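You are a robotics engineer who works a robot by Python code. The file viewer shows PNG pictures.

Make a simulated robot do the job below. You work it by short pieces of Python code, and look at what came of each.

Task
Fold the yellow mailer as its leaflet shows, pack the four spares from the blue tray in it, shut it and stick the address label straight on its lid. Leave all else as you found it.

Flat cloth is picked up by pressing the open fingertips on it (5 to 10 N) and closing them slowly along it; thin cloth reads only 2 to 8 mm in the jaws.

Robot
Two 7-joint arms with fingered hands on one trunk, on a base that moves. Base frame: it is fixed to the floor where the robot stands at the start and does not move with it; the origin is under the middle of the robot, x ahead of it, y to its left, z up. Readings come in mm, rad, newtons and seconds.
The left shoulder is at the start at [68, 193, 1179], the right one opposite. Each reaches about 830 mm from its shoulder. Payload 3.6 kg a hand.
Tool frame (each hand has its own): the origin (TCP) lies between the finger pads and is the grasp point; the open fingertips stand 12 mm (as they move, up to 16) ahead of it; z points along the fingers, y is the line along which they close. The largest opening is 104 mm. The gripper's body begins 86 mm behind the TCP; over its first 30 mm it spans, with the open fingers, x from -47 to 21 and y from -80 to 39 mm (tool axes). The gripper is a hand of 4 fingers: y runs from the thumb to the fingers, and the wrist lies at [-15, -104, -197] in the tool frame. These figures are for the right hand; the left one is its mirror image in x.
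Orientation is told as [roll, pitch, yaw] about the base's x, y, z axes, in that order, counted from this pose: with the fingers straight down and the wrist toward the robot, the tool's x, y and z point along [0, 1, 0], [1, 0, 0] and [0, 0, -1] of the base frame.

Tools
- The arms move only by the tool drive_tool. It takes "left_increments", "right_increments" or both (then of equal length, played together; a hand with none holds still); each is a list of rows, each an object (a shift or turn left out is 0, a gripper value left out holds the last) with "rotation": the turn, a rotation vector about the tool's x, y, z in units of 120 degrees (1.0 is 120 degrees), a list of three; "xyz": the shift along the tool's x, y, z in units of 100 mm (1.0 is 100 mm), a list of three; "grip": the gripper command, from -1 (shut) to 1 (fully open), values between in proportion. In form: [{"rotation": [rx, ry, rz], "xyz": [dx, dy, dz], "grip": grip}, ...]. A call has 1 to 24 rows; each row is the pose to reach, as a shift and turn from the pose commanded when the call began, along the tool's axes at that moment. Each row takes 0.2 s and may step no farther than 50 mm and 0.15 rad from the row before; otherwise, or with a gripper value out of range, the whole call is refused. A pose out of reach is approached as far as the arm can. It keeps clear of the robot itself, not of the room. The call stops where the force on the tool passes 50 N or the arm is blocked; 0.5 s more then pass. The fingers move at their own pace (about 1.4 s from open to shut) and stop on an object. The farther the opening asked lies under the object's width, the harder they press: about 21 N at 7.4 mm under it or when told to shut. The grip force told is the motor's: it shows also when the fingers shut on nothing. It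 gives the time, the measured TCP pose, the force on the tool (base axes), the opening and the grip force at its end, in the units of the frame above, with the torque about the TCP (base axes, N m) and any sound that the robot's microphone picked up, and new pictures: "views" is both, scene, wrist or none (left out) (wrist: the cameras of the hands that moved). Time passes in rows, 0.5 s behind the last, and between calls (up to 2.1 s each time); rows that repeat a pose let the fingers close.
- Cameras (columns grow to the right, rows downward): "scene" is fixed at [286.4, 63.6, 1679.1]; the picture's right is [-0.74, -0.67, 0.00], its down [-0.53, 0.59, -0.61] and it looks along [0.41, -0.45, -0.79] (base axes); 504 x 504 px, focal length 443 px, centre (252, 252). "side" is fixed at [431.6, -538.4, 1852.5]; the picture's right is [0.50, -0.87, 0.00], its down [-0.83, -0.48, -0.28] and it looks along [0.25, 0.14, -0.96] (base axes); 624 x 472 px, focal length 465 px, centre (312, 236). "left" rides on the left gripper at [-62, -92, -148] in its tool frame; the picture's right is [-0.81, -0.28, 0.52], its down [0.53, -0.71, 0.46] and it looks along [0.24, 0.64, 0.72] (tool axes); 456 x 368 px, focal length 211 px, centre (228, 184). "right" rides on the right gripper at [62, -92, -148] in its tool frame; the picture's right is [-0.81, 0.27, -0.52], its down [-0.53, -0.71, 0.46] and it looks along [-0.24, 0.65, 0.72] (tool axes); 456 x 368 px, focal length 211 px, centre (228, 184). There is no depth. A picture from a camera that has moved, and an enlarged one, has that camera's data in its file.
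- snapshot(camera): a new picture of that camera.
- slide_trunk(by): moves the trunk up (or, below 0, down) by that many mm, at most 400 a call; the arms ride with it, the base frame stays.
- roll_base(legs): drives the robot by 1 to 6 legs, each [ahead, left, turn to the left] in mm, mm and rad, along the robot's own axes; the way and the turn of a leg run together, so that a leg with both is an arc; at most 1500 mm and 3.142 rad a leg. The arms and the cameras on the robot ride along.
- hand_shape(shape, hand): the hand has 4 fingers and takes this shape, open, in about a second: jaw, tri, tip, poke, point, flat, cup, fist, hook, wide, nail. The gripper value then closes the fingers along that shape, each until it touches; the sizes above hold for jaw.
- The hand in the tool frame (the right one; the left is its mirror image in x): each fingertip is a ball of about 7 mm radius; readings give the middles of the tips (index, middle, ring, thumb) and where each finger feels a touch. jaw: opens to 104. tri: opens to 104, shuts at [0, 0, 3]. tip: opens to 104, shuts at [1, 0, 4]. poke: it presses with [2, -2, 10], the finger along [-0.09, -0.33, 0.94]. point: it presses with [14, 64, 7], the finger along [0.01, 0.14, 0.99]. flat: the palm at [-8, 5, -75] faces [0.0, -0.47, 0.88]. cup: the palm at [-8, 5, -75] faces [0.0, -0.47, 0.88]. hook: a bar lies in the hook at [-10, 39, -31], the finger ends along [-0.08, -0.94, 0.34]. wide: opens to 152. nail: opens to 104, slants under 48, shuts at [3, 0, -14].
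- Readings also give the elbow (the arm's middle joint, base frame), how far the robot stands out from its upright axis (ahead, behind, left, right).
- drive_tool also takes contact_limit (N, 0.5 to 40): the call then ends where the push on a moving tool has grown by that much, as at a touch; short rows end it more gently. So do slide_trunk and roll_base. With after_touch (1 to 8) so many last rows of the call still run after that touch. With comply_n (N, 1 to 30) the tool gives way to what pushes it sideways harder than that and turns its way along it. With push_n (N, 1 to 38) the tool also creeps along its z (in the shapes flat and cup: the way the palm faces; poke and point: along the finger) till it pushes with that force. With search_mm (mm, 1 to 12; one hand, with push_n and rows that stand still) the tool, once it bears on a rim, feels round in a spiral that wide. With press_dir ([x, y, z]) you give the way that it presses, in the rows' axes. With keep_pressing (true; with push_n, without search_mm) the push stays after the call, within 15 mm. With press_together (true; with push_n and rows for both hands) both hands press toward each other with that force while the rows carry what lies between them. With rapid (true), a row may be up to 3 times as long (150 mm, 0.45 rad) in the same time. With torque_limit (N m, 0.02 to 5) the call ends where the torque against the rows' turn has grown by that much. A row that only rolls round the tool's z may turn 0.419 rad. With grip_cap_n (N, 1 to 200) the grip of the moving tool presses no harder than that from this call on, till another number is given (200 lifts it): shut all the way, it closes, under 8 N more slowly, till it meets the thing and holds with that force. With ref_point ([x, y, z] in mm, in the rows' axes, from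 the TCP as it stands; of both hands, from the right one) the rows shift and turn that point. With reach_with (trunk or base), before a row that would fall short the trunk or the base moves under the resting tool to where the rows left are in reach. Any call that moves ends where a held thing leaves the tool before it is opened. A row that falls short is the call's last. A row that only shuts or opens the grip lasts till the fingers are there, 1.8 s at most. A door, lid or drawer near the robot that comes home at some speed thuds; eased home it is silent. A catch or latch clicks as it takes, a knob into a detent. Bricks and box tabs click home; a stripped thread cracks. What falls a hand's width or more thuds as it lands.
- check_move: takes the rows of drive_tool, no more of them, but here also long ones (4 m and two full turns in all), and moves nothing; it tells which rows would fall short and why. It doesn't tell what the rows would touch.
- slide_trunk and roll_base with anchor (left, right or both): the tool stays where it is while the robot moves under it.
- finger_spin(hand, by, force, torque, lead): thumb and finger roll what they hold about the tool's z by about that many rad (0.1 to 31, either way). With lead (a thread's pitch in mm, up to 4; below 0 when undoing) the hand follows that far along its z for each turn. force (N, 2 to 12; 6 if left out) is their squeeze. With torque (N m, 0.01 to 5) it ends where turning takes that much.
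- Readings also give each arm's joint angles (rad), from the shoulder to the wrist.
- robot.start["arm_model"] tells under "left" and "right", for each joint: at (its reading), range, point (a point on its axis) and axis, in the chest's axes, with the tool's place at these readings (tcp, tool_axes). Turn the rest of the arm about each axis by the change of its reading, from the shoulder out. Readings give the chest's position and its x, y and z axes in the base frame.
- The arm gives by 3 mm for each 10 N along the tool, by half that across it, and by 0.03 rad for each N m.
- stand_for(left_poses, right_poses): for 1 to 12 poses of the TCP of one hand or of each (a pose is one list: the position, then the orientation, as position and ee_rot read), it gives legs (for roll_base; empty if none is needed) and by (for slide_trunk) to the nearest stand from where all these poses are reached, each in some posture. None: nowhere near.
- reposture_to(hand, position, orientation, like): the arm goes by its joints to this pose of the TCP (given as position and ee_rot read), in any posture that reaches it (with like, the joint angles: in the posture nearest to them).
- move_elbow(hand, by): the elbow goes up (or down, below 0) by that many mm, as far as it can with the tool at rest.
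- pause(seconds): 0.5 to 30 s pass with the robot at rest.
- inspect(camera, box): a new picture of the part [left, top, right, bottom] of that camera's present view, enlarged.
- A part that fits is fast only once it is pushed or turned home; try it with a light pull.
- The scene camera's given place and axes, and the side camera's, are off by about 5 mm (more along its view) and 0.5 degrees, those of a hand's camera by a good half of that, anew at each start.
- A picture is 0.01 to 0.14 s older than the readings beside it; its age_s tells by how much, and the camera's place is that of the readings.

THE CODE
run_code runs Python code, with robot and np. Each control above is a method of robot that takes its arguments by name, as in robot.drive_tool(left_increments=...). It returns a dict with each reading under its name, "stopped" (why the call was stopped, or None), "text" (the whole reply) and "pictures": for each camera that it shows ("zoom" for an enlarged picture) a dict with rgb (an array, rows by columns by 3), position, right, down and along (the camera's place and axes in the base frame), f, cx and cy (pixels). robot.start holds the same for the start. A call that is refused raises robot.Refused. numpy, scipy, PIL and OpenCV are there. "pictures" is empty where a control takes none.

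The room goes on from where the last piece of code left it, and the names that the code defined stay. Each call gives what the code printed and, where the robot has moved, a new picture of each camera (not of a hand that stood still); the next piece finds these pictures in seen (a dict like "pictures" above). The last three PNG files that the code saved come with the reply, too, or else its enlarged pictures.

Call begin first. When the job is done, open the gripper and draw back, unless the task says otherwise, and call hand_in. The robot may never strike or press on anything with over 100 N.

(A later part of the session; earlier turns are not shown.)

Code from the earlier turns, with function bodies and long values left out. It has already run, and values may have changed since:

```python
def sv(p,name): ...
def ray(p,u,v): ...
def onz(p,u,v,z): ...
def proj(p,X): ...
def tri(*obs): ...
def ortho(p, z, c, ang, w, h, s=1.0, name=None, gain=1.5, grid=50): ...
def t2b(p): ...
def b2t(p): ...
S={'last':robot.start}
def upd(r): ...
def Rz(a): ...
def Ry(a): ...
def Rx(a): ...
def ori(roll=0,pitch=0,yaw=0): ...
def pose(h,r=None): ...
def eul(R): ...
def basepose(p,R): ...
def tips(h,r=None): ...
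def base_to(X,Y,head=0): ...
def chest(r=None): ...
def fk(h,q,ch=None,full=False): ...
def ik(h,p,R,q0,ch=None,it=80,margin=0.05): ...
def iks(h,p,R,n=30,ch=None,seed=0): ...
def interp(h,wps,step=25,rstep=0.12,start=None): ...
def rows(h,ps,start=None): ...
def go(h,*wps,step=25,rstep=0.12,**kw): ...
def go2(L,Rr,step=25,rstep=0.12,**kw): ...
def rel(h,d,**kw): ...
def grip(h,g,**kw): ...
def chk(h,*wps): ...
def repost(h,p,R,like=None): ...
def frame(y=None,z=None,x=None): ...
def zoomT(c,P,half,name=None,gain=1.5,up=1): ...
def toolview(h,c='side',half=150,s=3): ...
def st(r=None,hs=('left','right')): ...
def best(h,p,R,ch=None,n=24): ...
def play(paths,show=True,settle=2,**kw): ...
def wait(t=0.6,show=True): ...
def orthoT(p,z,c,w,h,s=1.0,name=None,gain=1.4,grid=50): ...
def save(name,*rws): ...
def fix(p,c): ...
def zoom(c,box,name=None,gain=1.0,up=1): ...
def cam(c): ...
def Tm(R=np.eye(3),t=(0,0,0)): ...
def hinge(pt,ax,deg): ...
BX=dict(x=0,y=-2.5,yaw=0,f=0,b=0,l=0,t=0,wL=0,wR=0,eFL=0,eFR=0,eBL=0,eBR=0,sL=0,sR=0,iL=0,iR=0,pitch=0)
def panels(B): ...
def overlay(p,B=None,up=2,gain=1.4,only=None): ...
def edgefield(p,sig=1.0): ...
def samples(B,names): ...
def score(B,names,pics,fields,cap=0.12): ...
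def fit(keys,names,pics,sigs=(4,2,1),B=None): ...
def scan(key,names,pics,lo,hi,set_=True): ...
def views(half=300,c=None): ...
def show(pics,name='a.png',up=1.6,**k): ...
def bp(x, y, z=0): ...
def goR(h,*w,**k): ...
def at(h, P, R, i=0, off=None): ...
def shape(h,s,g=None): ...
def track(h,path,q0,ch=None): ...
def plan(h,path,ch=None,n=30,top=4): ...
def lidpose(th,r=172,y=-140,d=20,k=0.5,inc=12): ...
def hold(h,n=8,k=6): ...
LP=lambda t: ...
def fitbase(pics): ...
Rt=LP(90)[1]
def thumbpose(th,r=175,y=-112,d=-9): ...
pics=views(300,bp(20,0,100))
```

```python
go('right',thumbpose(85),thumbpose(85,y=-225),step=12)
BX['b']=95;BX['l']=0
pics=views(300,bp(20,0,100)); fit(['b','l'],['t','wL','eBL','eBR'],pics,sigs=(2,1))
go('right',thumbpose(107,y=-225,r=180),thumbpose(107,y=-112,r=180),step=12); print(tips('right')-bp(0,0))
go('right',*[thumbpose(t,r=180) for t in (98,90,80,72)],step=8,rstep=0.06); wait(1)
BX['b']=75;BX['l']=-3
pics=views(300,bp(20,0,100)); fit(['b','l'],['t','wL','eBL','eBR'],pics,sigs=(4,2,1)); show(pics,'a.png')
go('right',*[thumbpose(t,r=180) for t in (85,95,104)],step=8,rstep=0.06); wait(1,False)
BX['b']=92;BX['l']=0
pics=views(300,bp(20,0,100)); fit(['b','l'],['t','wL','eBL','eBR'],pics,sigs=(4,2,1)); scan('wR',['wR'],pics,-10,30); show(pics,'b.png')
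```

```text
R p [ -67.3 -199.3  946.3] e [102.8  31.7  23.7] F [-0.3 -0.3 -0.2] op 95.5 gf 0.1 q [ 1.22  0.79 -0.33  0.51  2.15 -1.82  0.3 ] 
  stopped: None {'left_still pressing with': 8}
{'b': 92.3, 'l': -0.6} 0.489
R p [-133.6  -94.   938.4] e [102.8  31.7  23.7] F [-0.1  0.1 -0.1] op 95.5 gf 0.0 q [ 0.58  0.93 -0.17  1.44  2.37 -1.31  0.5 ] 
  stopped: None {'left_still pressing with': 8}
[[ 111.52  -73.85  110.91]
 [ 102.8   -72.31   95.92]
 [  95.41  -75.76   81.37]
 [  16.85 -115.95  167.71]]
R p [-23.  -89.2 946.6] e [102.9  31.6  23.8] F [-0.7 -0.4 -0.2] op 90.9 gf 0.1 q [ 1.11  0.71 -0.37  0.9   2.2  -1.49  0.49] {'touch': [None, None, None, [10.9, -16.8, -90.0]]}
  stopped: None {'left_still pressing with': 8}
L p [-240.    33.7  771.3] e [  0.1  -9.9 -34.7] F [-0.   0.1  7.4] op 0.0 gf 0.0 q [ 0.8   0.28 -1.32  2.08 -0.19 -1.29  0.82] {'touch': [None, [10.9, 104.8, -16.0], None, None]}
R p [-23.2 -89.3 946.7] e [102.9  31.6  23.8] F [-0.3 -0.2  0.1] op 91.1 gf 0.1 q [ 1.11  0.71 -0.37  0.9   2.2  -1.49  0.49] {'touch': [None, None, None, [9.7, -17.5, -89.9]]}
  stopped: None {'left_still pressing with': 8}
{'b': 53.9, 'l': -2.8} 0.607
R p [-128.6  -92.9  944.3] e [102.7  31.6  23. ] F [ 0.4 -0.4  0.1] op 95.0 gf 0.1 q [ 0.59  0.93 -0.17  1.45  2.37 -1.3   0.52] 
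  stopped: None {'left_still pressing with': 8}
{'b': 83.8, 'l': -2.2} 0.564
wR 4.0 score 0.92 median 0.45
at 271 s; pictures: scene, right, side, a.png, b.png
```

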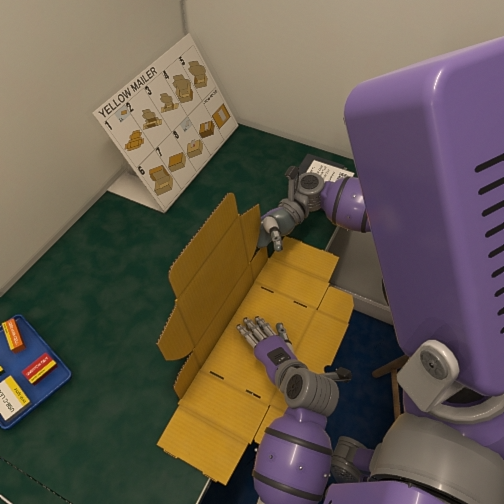

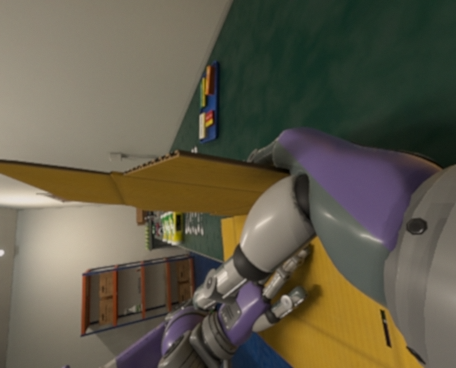

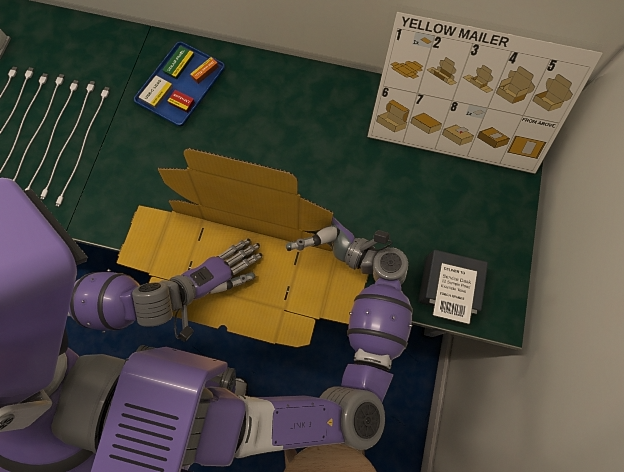

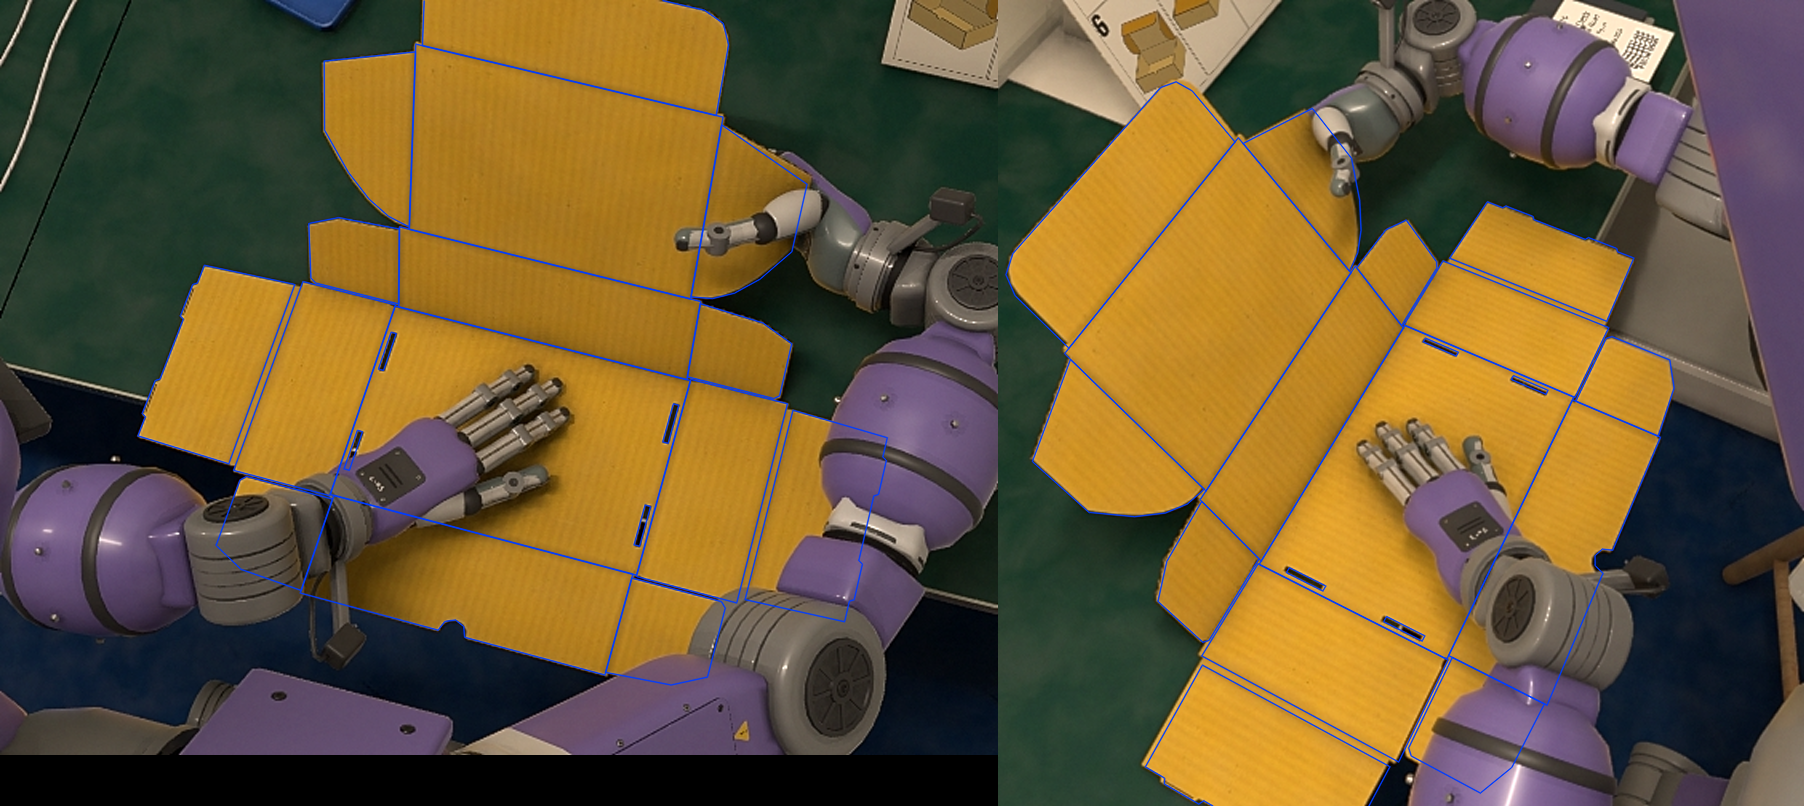

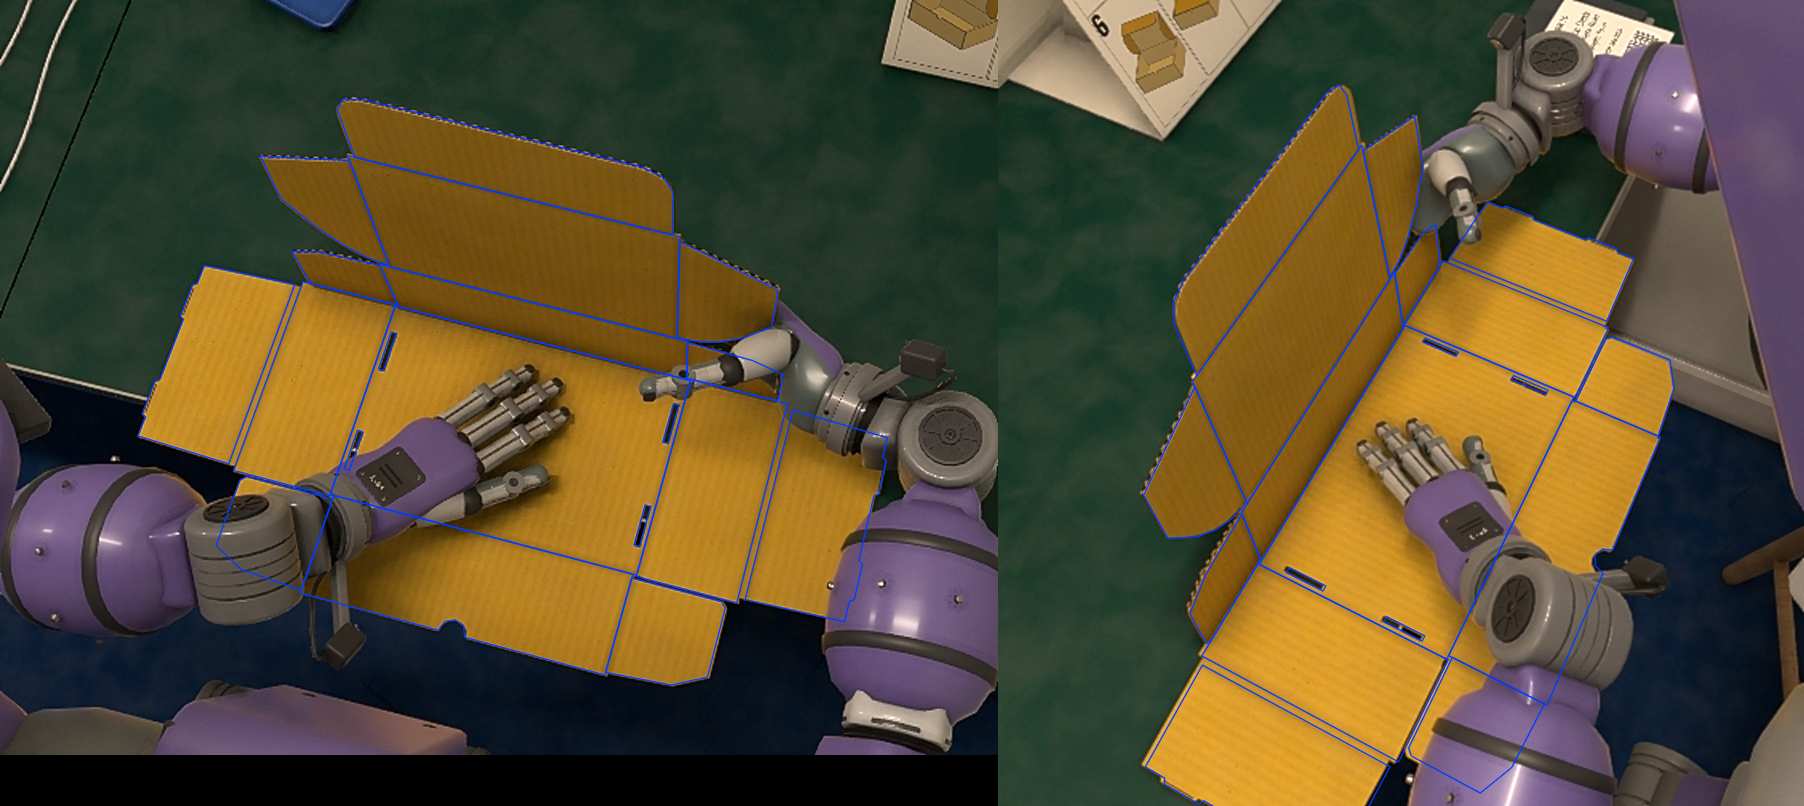

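```python
def fitlid(b0,name=None):
    BX['b']=b0;BX['l']=0
    pics=views(300,bp(20,0,100)); fit(['b','l'],['t','wL','eBL','eBR'],pics,sigs=(3,2,1))
    if name: show(pics,name)
go('right',thumbpose(104,r=180,y=-160),LP(82),step=12); fitlid(85)
go('right',*[LP(t) for t in (90,100,110)],step=10,rstep=0.06)
go('right',*[LP(t) for t in (100,90,80)],step=8,rstep=0.06); wait(1,False); fitlid(88,'a.png')
```

```text
R p [-117.  -139.5 1004.4] e [105.9  37.   25.6] F [ 0.6 -0.1  0.2] op 95.0 gf 0.0 q [ 0.72  1.04 -0.18  1.36  2.44 -1.43  0.68] {'touch': [None, None, [-31.2, 55.1, 3.2], None]}
  stopped: None {'left_still pressing with': 8}
{'b': 83.2, 'l': -1.5} 0.585
R p [-210.3 -143.9  990.4] e [97.1 18.8 21. ] F [ 0.7 -0.6  0.3] op 95.0 gf 0.0 q [ 0.15  0.97  0.32  1.63  2.48 -1.4   0.32] {'touch': [None, None, [-31.8, 56.2, 2.2], None]}
  stopped: None {'left_still pressing with': 8}
R p [-110.9 -144.5 1007. ] e [106.7  37.9  26. ] F [0.3 0.  0. ] op 95.0 gf 0.2 q [ 0.75  1.01 -0.16  1.33  2.39 -1.47  0.73] 
  stopped: None {'left_still pressing with': 8}
{'b': 80.3, 'l': 0.3} 0.605
at 284 s; pictures: scene, right, side, a.png
```

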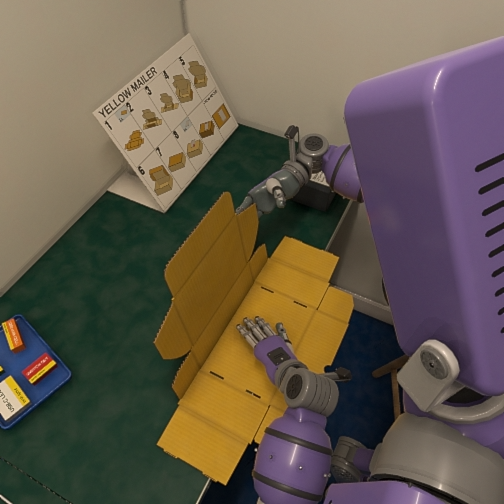

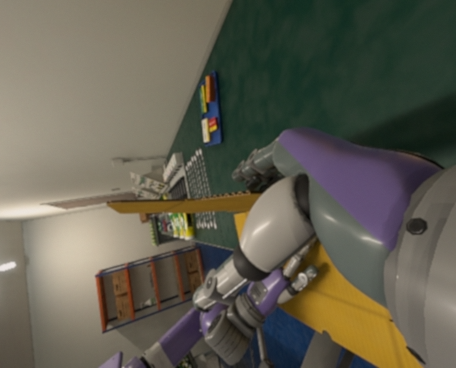

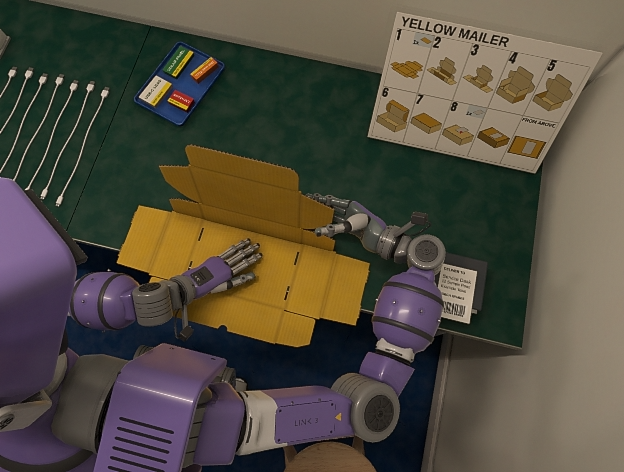

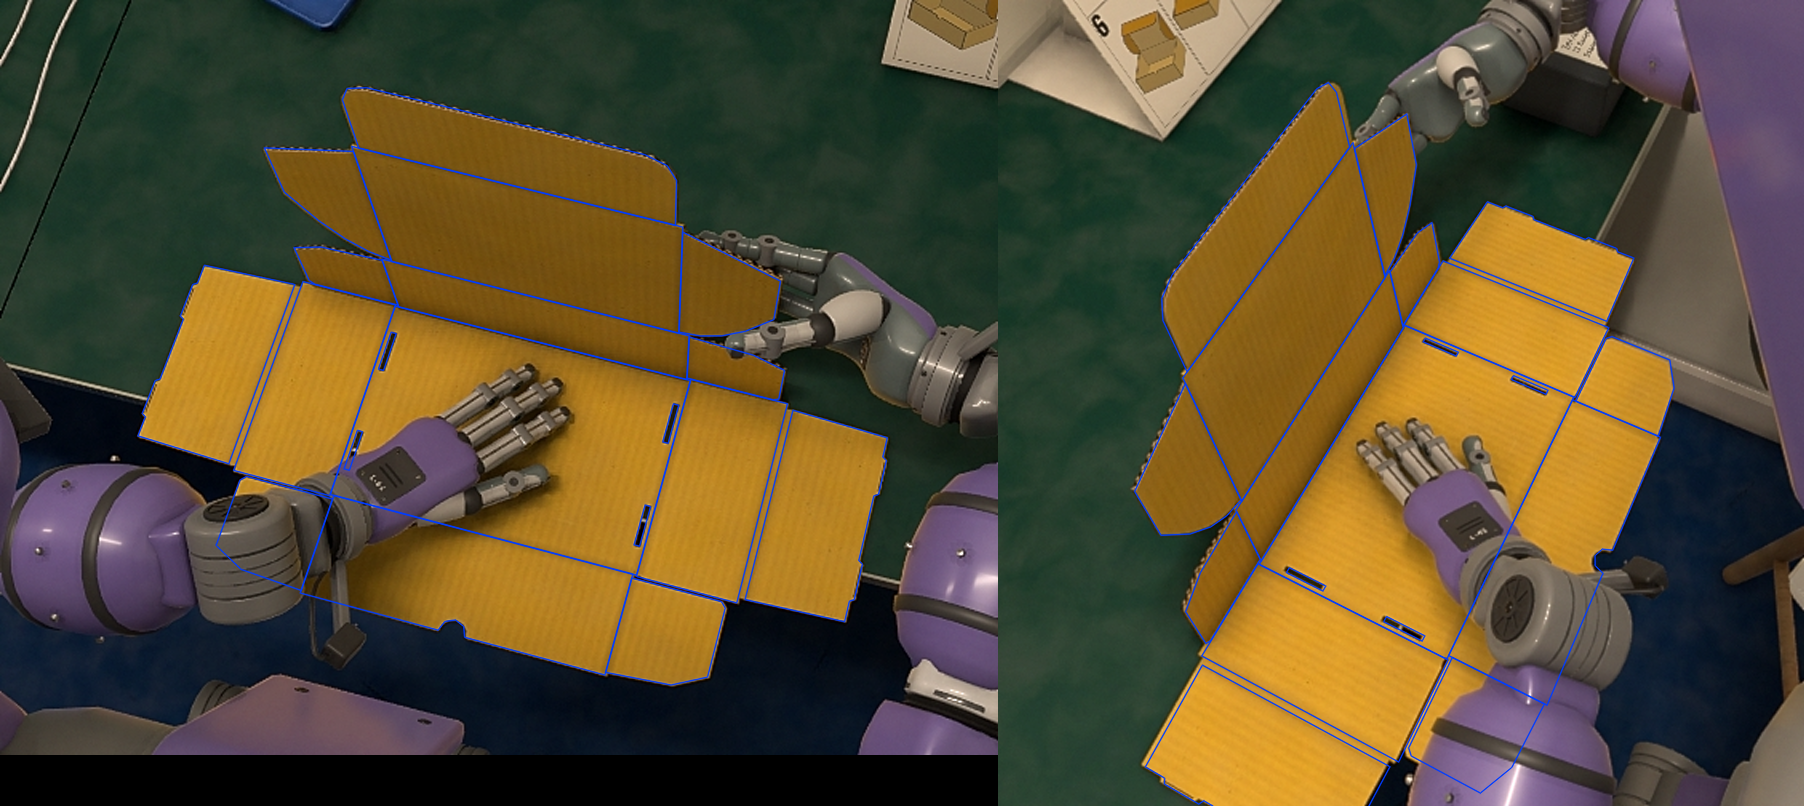

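```python
go('right',*[LP(t) for t in (90,100,110,121)],step=10,rstep=0.06); wait(0.6,False)
go('right',*[LP(t) for t in (110,100,90,80)],step=8,rstep=0.06); wait(1,False); fitlid(88,'a.png')
```

```text
R p [-242.4 -141.1  970.5] e [94.4 11.4 20.2] F [0.7 0.3 0.2] op 95.0 gf 0.0 q [ 0.04  0.88  0.39  1.67  2.46 -1.44  0.15] {'touch': [None, None, [-30.8, 55.9, 2.0], None]}
  stopped: None {'left_still pressing with': 8}
R p [-110.3 -143.2 1006. ] e [106.5  38.2  25.8] F [ 0.4 -0.1  0.1] op 95.0 gf 0.2 q [ 0.75  1.03 -0.18  1.33  2.4  -1.46  0.72] 
  stopped: None {'left_still pressing with': 8}
{'b': 87.1, 'l': 0.1} 0.553
at 296 s; pictures: scene, side, a.png
```

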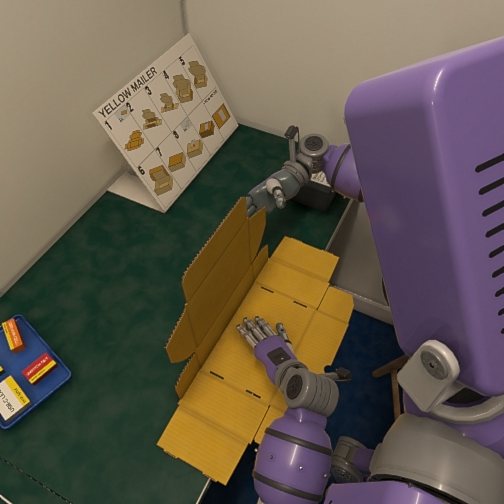

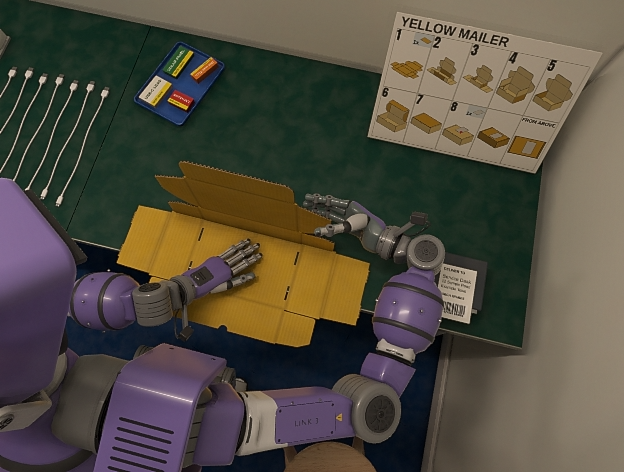

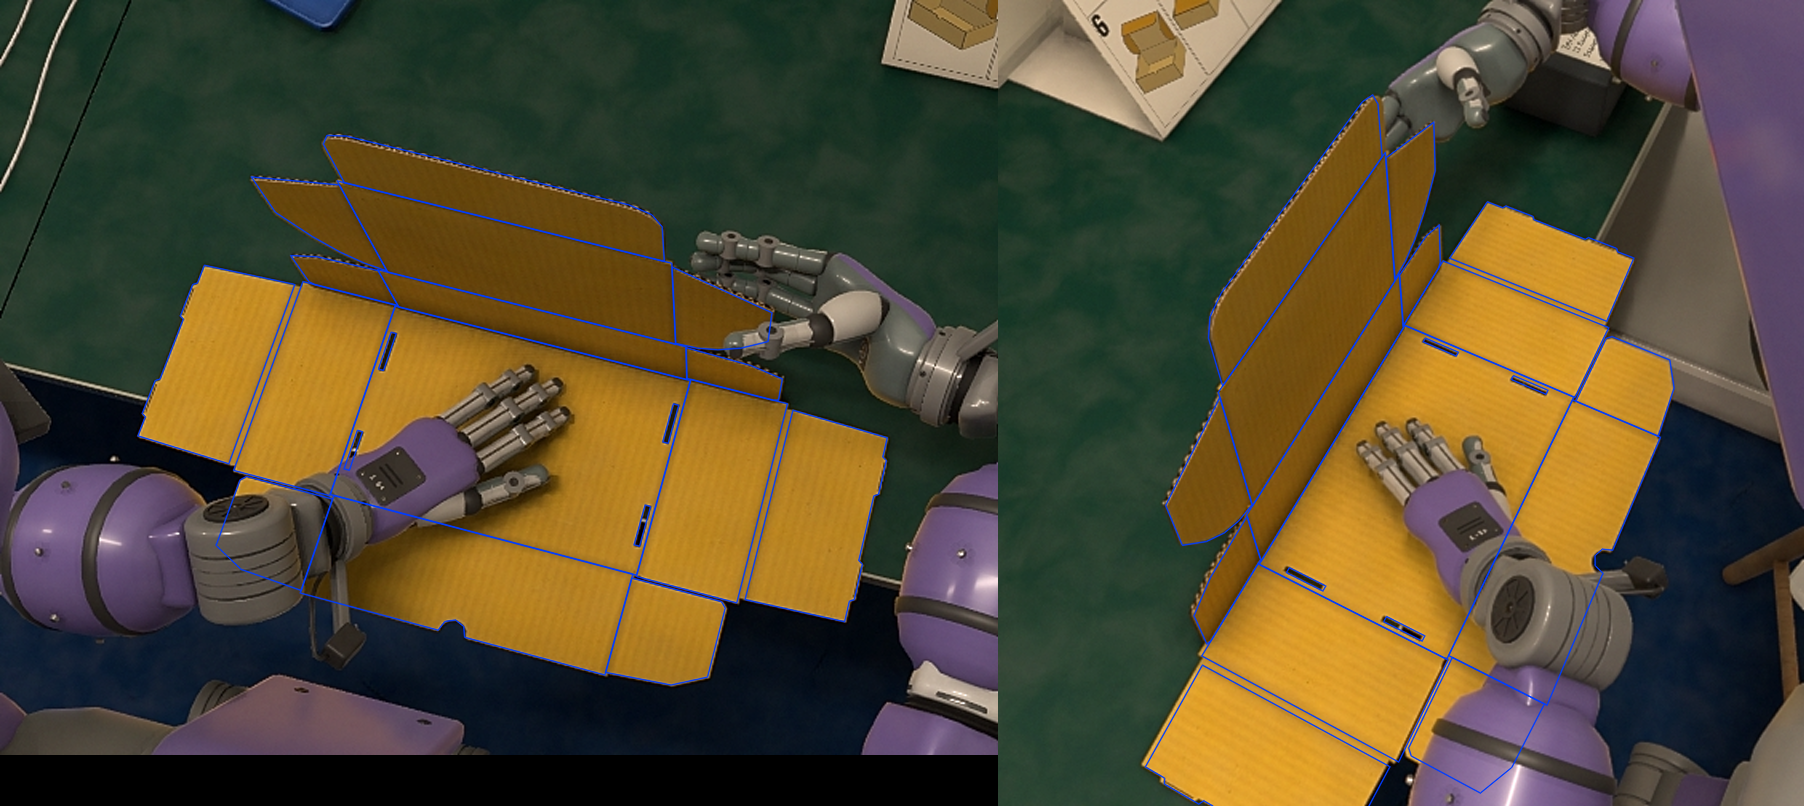

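```python
go('right',*[LP(t) for t in (90,100,110,122.7)],step=10,rstep=0.06); wait(0.6,False)
go('right',*[LP(t) for t in (110,100,90,82)],step=8,rstep=0.06); wait(1,False); fitlid(88)
p,R=pose('right'); go('right',(p+[0,-90,10],R))
fitlid(88,'a.png')
print(S['last']['robot x, y, heading'],chest())
```

```text
R p [-248.8 -141.   968.5] e [93.9 10.4 20.2] F [ 1.1 -0.2  0.1] op 95.0 gf 0.0 q [ 0.01  0.88  0.4   1.68  2.48 -1.44  0.11] {'touch': [None, None, [-32.2, 56.5, 2.5], None]}
  stopped: None {'left_still pressing with': 8}
R p [-115.7 -142.2 1005.7] e [105.8  36.8  25.8] F [ 0.1 -0.1 -0.2] op 95.0 gf 0.1 q [ 0.72  1.04 -0.17  1.36  2.43 -1.44  0.69] 
  stopped: None {'left_still pressing with': 8}
{'b': 93.1, 'l': -0.2} 0.478
R p [-118.1 -232.9 1013.3] e [105.8  36.8  25.8] F [ 0.  -0.6 -0.3] op 95.0 gf 0.1 q [ 0.96  1.04 -0.22  0.93  2.38 -1.78  0.59] 
  stopped: None {'left_still pressing with': 8}
{'b': 93.1, 'l': -0.1} 0.496
[166.8, -238.8, 0.277] (array([-516.95,  148.32, 1189.4 ]), array([[ 0.89, -0.  ,  0.46],
       [ 0.  ,  1.  ,  0.  ],
       [-0.46, -0.  ,  0.89]]))
at 310 s; pictures: scene, right, side, a.png
```

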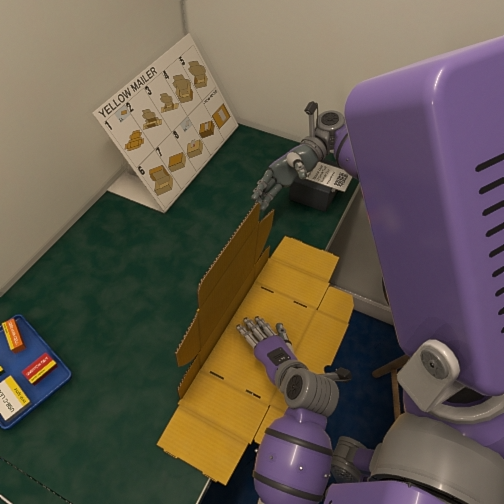

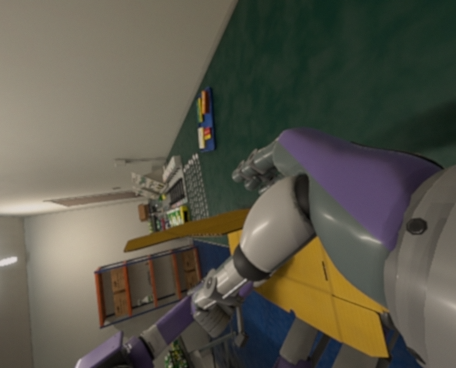

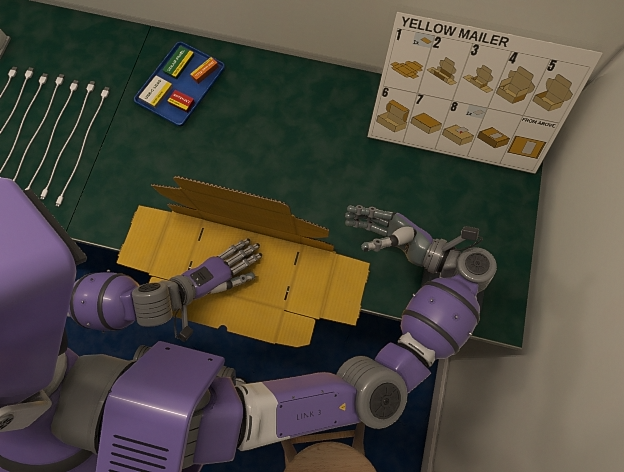

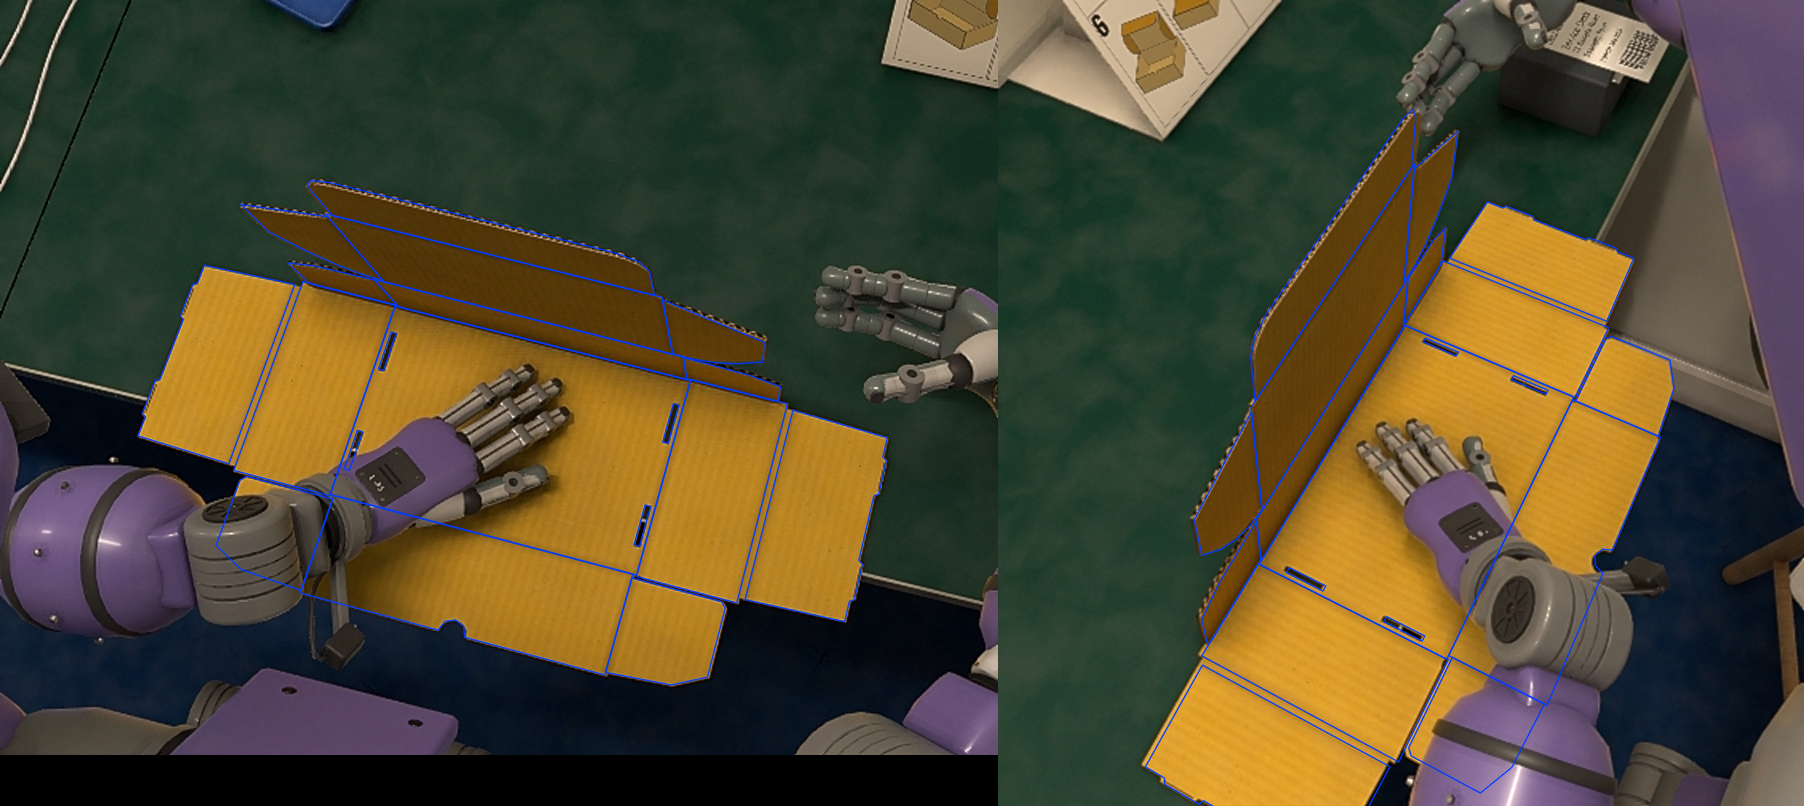

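```python
p,R=pose('left'); goR('left',(p+[-10,0,60],R))
p,R=pose('right'); go('right',(p+[-60,-20,0],R))
r=base_to(-665,158); st()
Rk=ori(0,-25,20)
def frontpose(th,r=66,y=-75,d=9,R=None):
    t=np.radians(th); P=bp(-80-r*np.cos(t)-d*np.sin(t),y,r*np.sin(t)-d*np.cos(t)-0.7)
    return at('right',P,Rk if R is None else R,off=[0.5,-29,-14.5])
res=plan('right',[frontpose(t) for t in range(-5,126,26)])
best('left',bp(3,45,12),ori(0,0,-75));
```

```text
L p [-249.3   33.1  823.3] e [  0.   -8.1 -34.7] F [-0.5  0.2 -0.1] op 0.0 gf 0.0 q [ 0.84  0.23 -1.29  2.21 -0.11 -1.5   0.76] 
R p [-178.6 -253.3 1015.1] e [105.8  36.9  25.6] F [-0.   0.2  0.3] op 95.0 gf 0.1 q [ 0.58  1.2  -0.06  1.09  2.57 -1.74  0.51] 
base [-664.68  157.85    0.  ] 0.056339366097640196 None
L p [-344.1   41.4  823.5] e [  0.1  -8.  -34.8] F [-0.8  0.1 -0.3] op 0.0 gf 0.0 q [ 0.84  0.23 -1.29  2.21 -0.11 -1.5   0.76] 
R p [-271.6 -244.4 1015.4] e [105.7  36.9  25.7] F [ 0.1 -0.4 -0.4] op 95.0 gf 0.0 q [ 0.59  1.2  -0.06  1.09  2.57 -1.74  0.51] 
   0.08 6 [ 1.14  1.41 -1.83  2.28 -0.96 -0.79  2.02] [ 1.4   1.42 -1.64  2.29 -0.36 -0.59  1.66] [-550. -337. 1114.]
   0.08 6 [-0.24  0.35  0.21  2.28  0.85 -0.57 -0.52] [ 0.17  0.38  0.2   2.29  0.71 -0.95 -0.26] [-763. -146.  942.]
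   0.08 6 [-0.25  0.38  0.19  2.28  0.83 -0.55 -0.48] [ 0.17  0.41  0.18  2.29  0.71 -0.92 -0.22] [-763. -155.  946.]
   0.08 6 [ 1.49  1.37 -2.21  2.28 -0.97 -0.85  2.08] [ 1.77  1.4  -2.04  2.29 -0.42 -0.62  1.76] [-531. -335. 1122.]
   left [-194.31   47.57  814.5 ] q6 -1 0.65 [ 1.34  0.25 -1.18  1.56  1.01 -1.08 -0.21] [-352.56  401.74  990.22]
   left [-194.31   47.57  814.5 ] q6 1 0.05 [ 2.28 -0.04 -2.52  1.56 -0.09  0.03  2.04] [-288.02  322.03 1231.95]
at 316 s; pictures: scene, right, left, side
```

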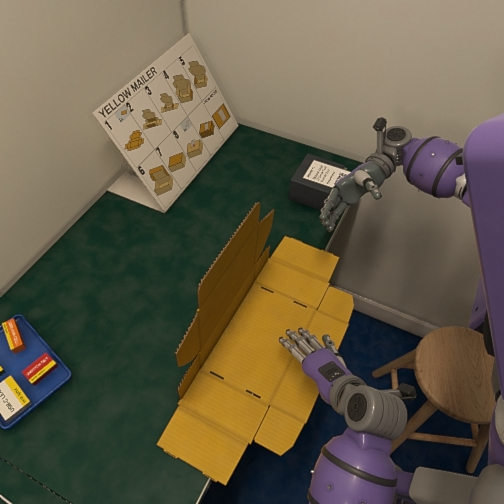

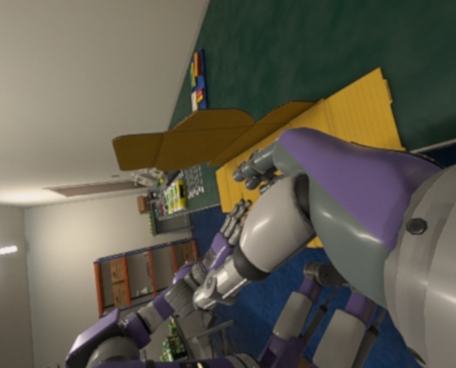

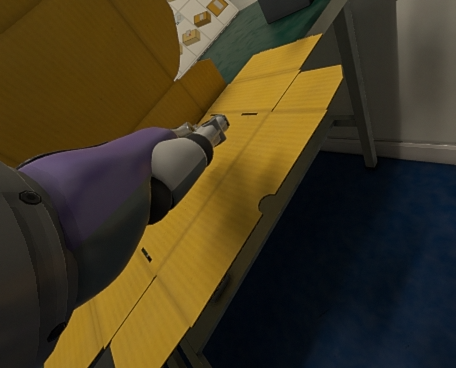

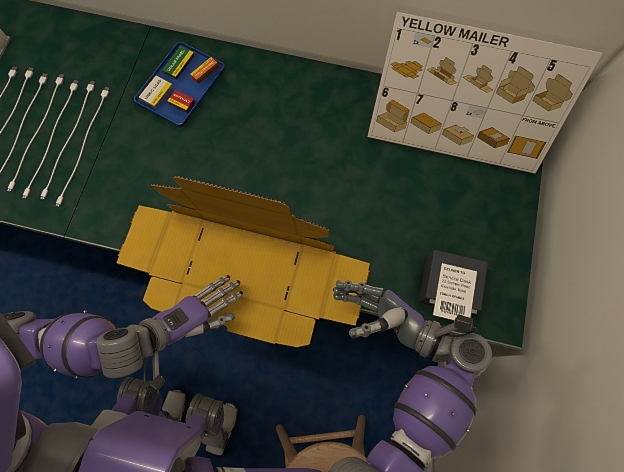

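```python
p,R=pose('left'); go('left',(p+[0,0,50],R))
r=upd(robot.slide_trunk(by=40))
shape('left','jaw',0.45); shape('right','nail',-0.2)
Rl=ori(0,0,-75)
go('left',(bp(-30,50,90),Rl),(bp(0,45,50),Rl),(bp(0,45,22),Rl),step=30)
go('left',(bp(0,45,0),Rl),step=3,contact_limit=4)
hold('left',16,8)
repost('right',[-340,-150,900],Rk,[0.6,1.1,-0.9,2.2,0.3,-0.6,0.9])
p,R=frontpose(0,r=95,d=14)
go('right',(p+[0,0,40],R),(p,R)); print(tips('right')-bp(0,0))
go('right',frontpose(0,r=66,d=13),step=8); print(tips('right')-bp(0,0))
pics=views(260,bp(-40,0,40)); fitbase(pics); show(pics)
```

```text
L p [-341.8   44.2  872.2] e [  0.   -8.  -34.8] F [-0.3  0.3  0.1] op 0.0 gf 0.0 q [ 0.9   0.16 -1.23  2.31 -0.04 -1.67  0.71] 
L p [-197.7   48.7  823.5] e [  0.    0.3 -74.9] F [ 0.  -0.  -0.3] op 77.6 gf 0.1 q [ 1.05  0.12 -0.91  1.45  0.85 -1.19 -0.44] 
L p [-197.5   45.7  815.5] e [  0.1  -0.1 -74.9] F [0.8 0.7 1.2] op 68.1 gf 5.5 q [ 1.04  0.12 -0.92  1.42  0.84 -1.16 -0.46] {'touch': [None, None, None, [-3.8, -44.3, 12.5]]}
  stopped: stopped in row 7 (left hand): the force on the tool changed by as much as was asked; the commanded pose now lies on the row's line, as far along as the tool got 
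L p [-196.4   44.1  814.7] e [  0.2  -0.2 -74.9] F [-0.1 -0.3 14. ] op 72.0 gf 0.7 q [ 1.05  0.11 -0.92  1.41  0.84 -1.15 -0.46] {'touch': [[-11.4, 44.8, 12.4], [7.8, 44.0, 13.0], None, [-4.2, -46.9, 9.9]]}
  stopped: None {'left_still pressing with': 16}
R p [-339.8 -150.5  900.8] e [  0.  -24.9  20.1] F [ 0.9 -0.8 -0.2] op 42.4 gf 0.2 q [-0.69  0.79  0.56  2.34  1.2  -0.32 -0.36] 
  stopped: None {'left_still pressing with': 16}
R p [-344.3  -60.2  789. ] e [ -0.1 -25.1  20.1] F [-0.5 -0.3 -0. ] op 42.4 gf 0.1 q [-0.38  0.51  0.06  2.16  0.77 -0.29 -0.4 ] 
  stopped: None {'left_still pressing with': 16}
[[-128.26  -55.41   11.  ]
 [-165.58  -79.11   28.22]
 [-166.44  -96.34   33.6 ]
 [-177.62  -72.89  -12.31]]
R p [-312.4  -61.7  787.2] e [  0.  -25.   20.1] F [-0.1  0.1  0. ] op 42.4 gf 0.1 q [-0.26  0.5   0.05  2.11  0.76 -0.36 -0.38] 
  stopped: None {'left_still pressing with': 16}
[[ -96.32  -56.89    9.16]
 [-133.59  -80.61   26.46]
 [-134.43  -97.84   31.83]
 [-145.72  -74.39  -14.04]]
{'x': -198.0, 'y': 2.3, 'yaw': -0.5} 0.463
at 339 s; pictures: scene, right, left, side, a.png
```

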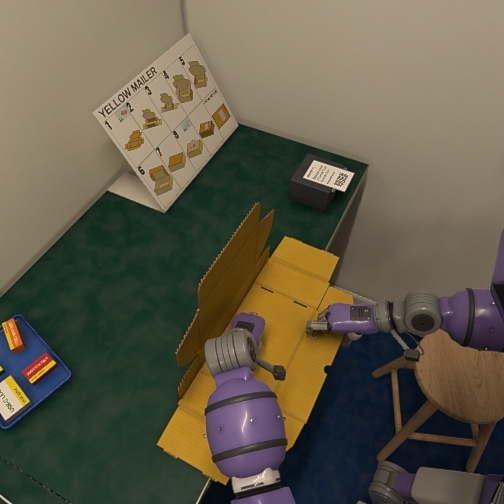

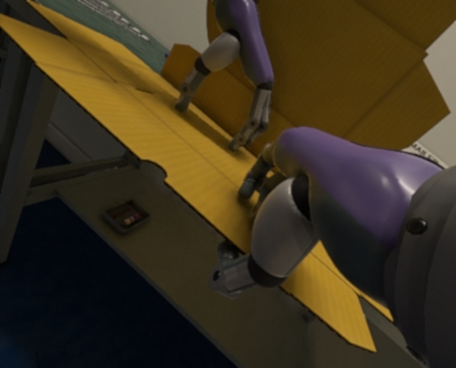

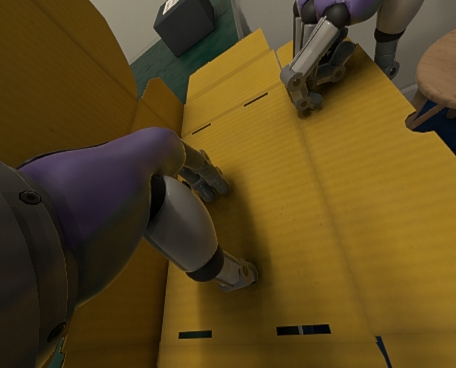

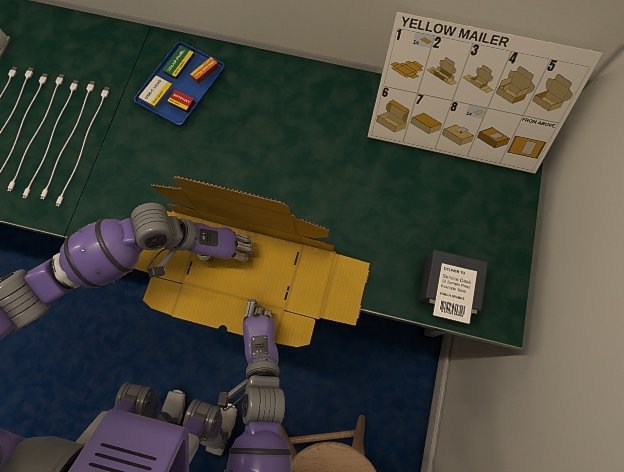

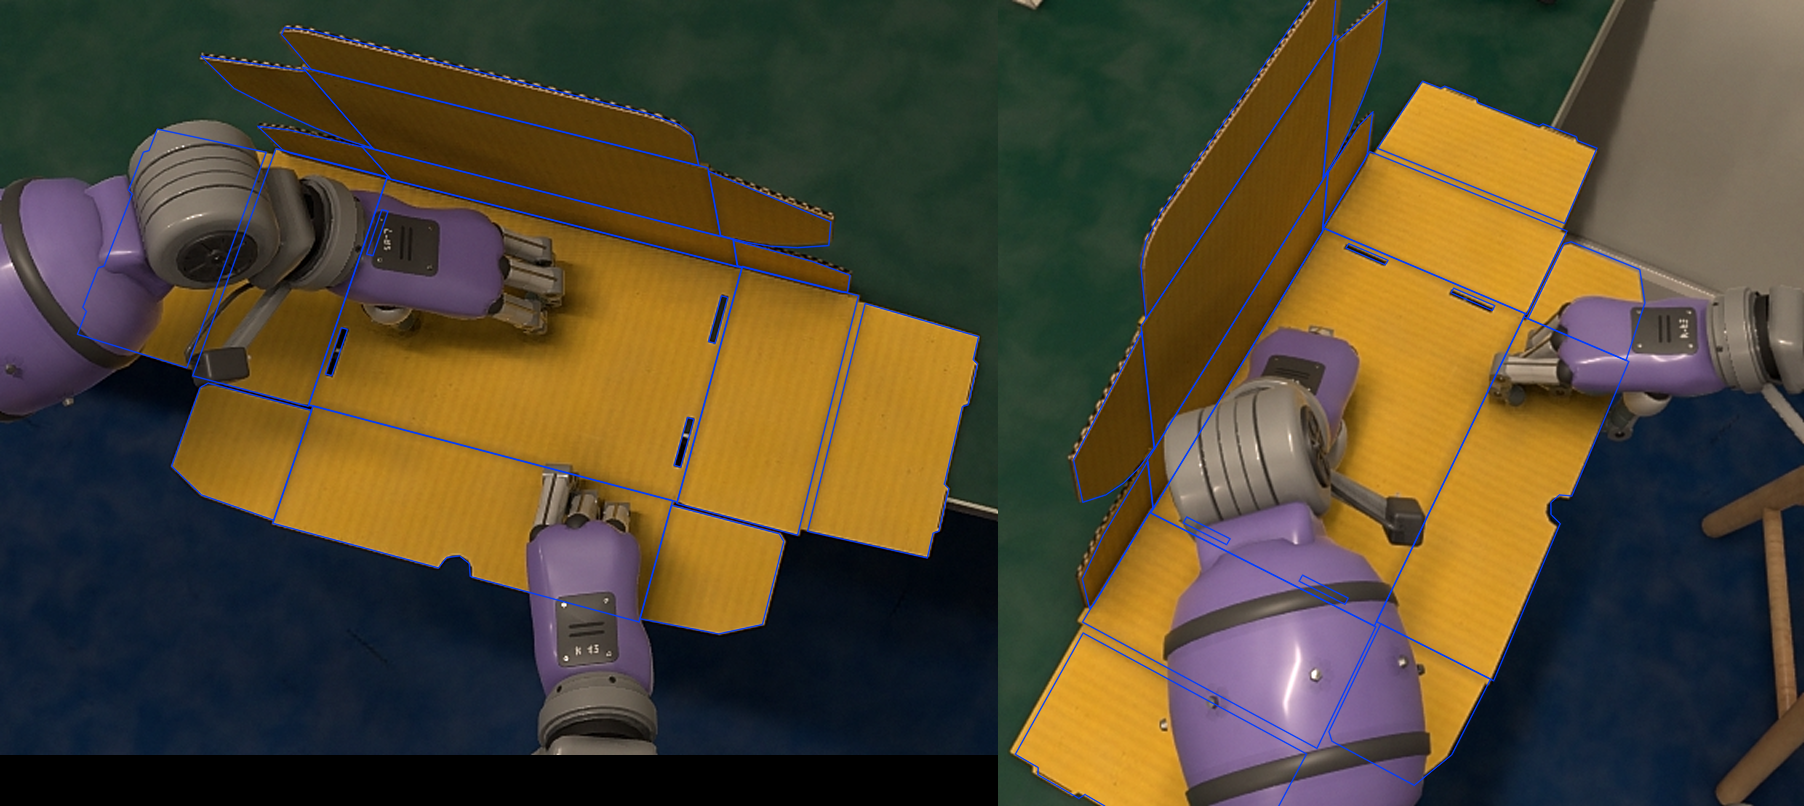

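```python
go('right',*[frontpose(t) for t in range(5,46,10)],step=6); st(hs=['left'])
go('right',*[frontpose(t) for t in range(55,96,10)],step=6); st(hs=['left'])
def fitbase(pics,names=('sL','sR','iL','iR')): fit(['x','y','yaw'],list(names),pics,sigs=(2,1))
pics=views(260,bp(-40,0,40)); fitbase(pics); scan('f',['f','eFL','eFR'],pics,60,130); show(pics)
```

```text
R p [-302.5  -60.   840. ] e [ -0.1 -25.3  20. ] F [-0.9 -0.3 -4.8] op 42.4 gf 0.1 q [-0.25  0.45  0.15  2.27  0.73 -0.56 -0.31] {'touch': [None, None, None, [1.2, -22.9, -18.0]]}
  stopped: None {'left_still pressing with': 16}
L p [-196.2   44.   814.6] e [  0.2  -0.2 -75. ] F [-0.4 -1.8 15.6] op 72.7 gf 0.4 q [ 1.05  0.11 -0.92  1.41  0.85 -1.15 -0.47] {'touch': [[-10.2, 47.0, 12.0], [6.8, 45.0, 12.0], None, [-4.1, -47.1, 9.8]]}
  stopped: None {'left_still pressing with': 16}
R p [-249.   -60.4  867.6] e [ -0.  -24.9  19.9] F [-4.  -0.3 -1.2] op 42.4 gf 0.0 q [-0.03  0.47  0.13  2.25  0.69 -0.74 -0.21] {'touch': [None, None, None, [1.8, -24.8, -7.2]]}
  stopped: None {'left_still pressing with': 16}
L p [-196.1   44.1  814.6] e [  0.2  -0.2 -74.9] F [ 0.5 -1.8 15.1] op 72.7 gf 0.3 q [ 1.05  0.11 -0.92  1.41  0.84 -1.15 -0.46] {'touch': [[-10.2, 47.3, 12.2], [6.9, 44.8, 12.1], None, [-3.3, -47.4, 10.9]]}
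  stopped: None {'left_still pressing with': 16}
{'x': -198.7, 'y': 2.4, 'yaw': -0.3} 0.4
f 84.0 score 0.69 median 0.38
at 344 s; pictures: scene, right, side, a.png
```

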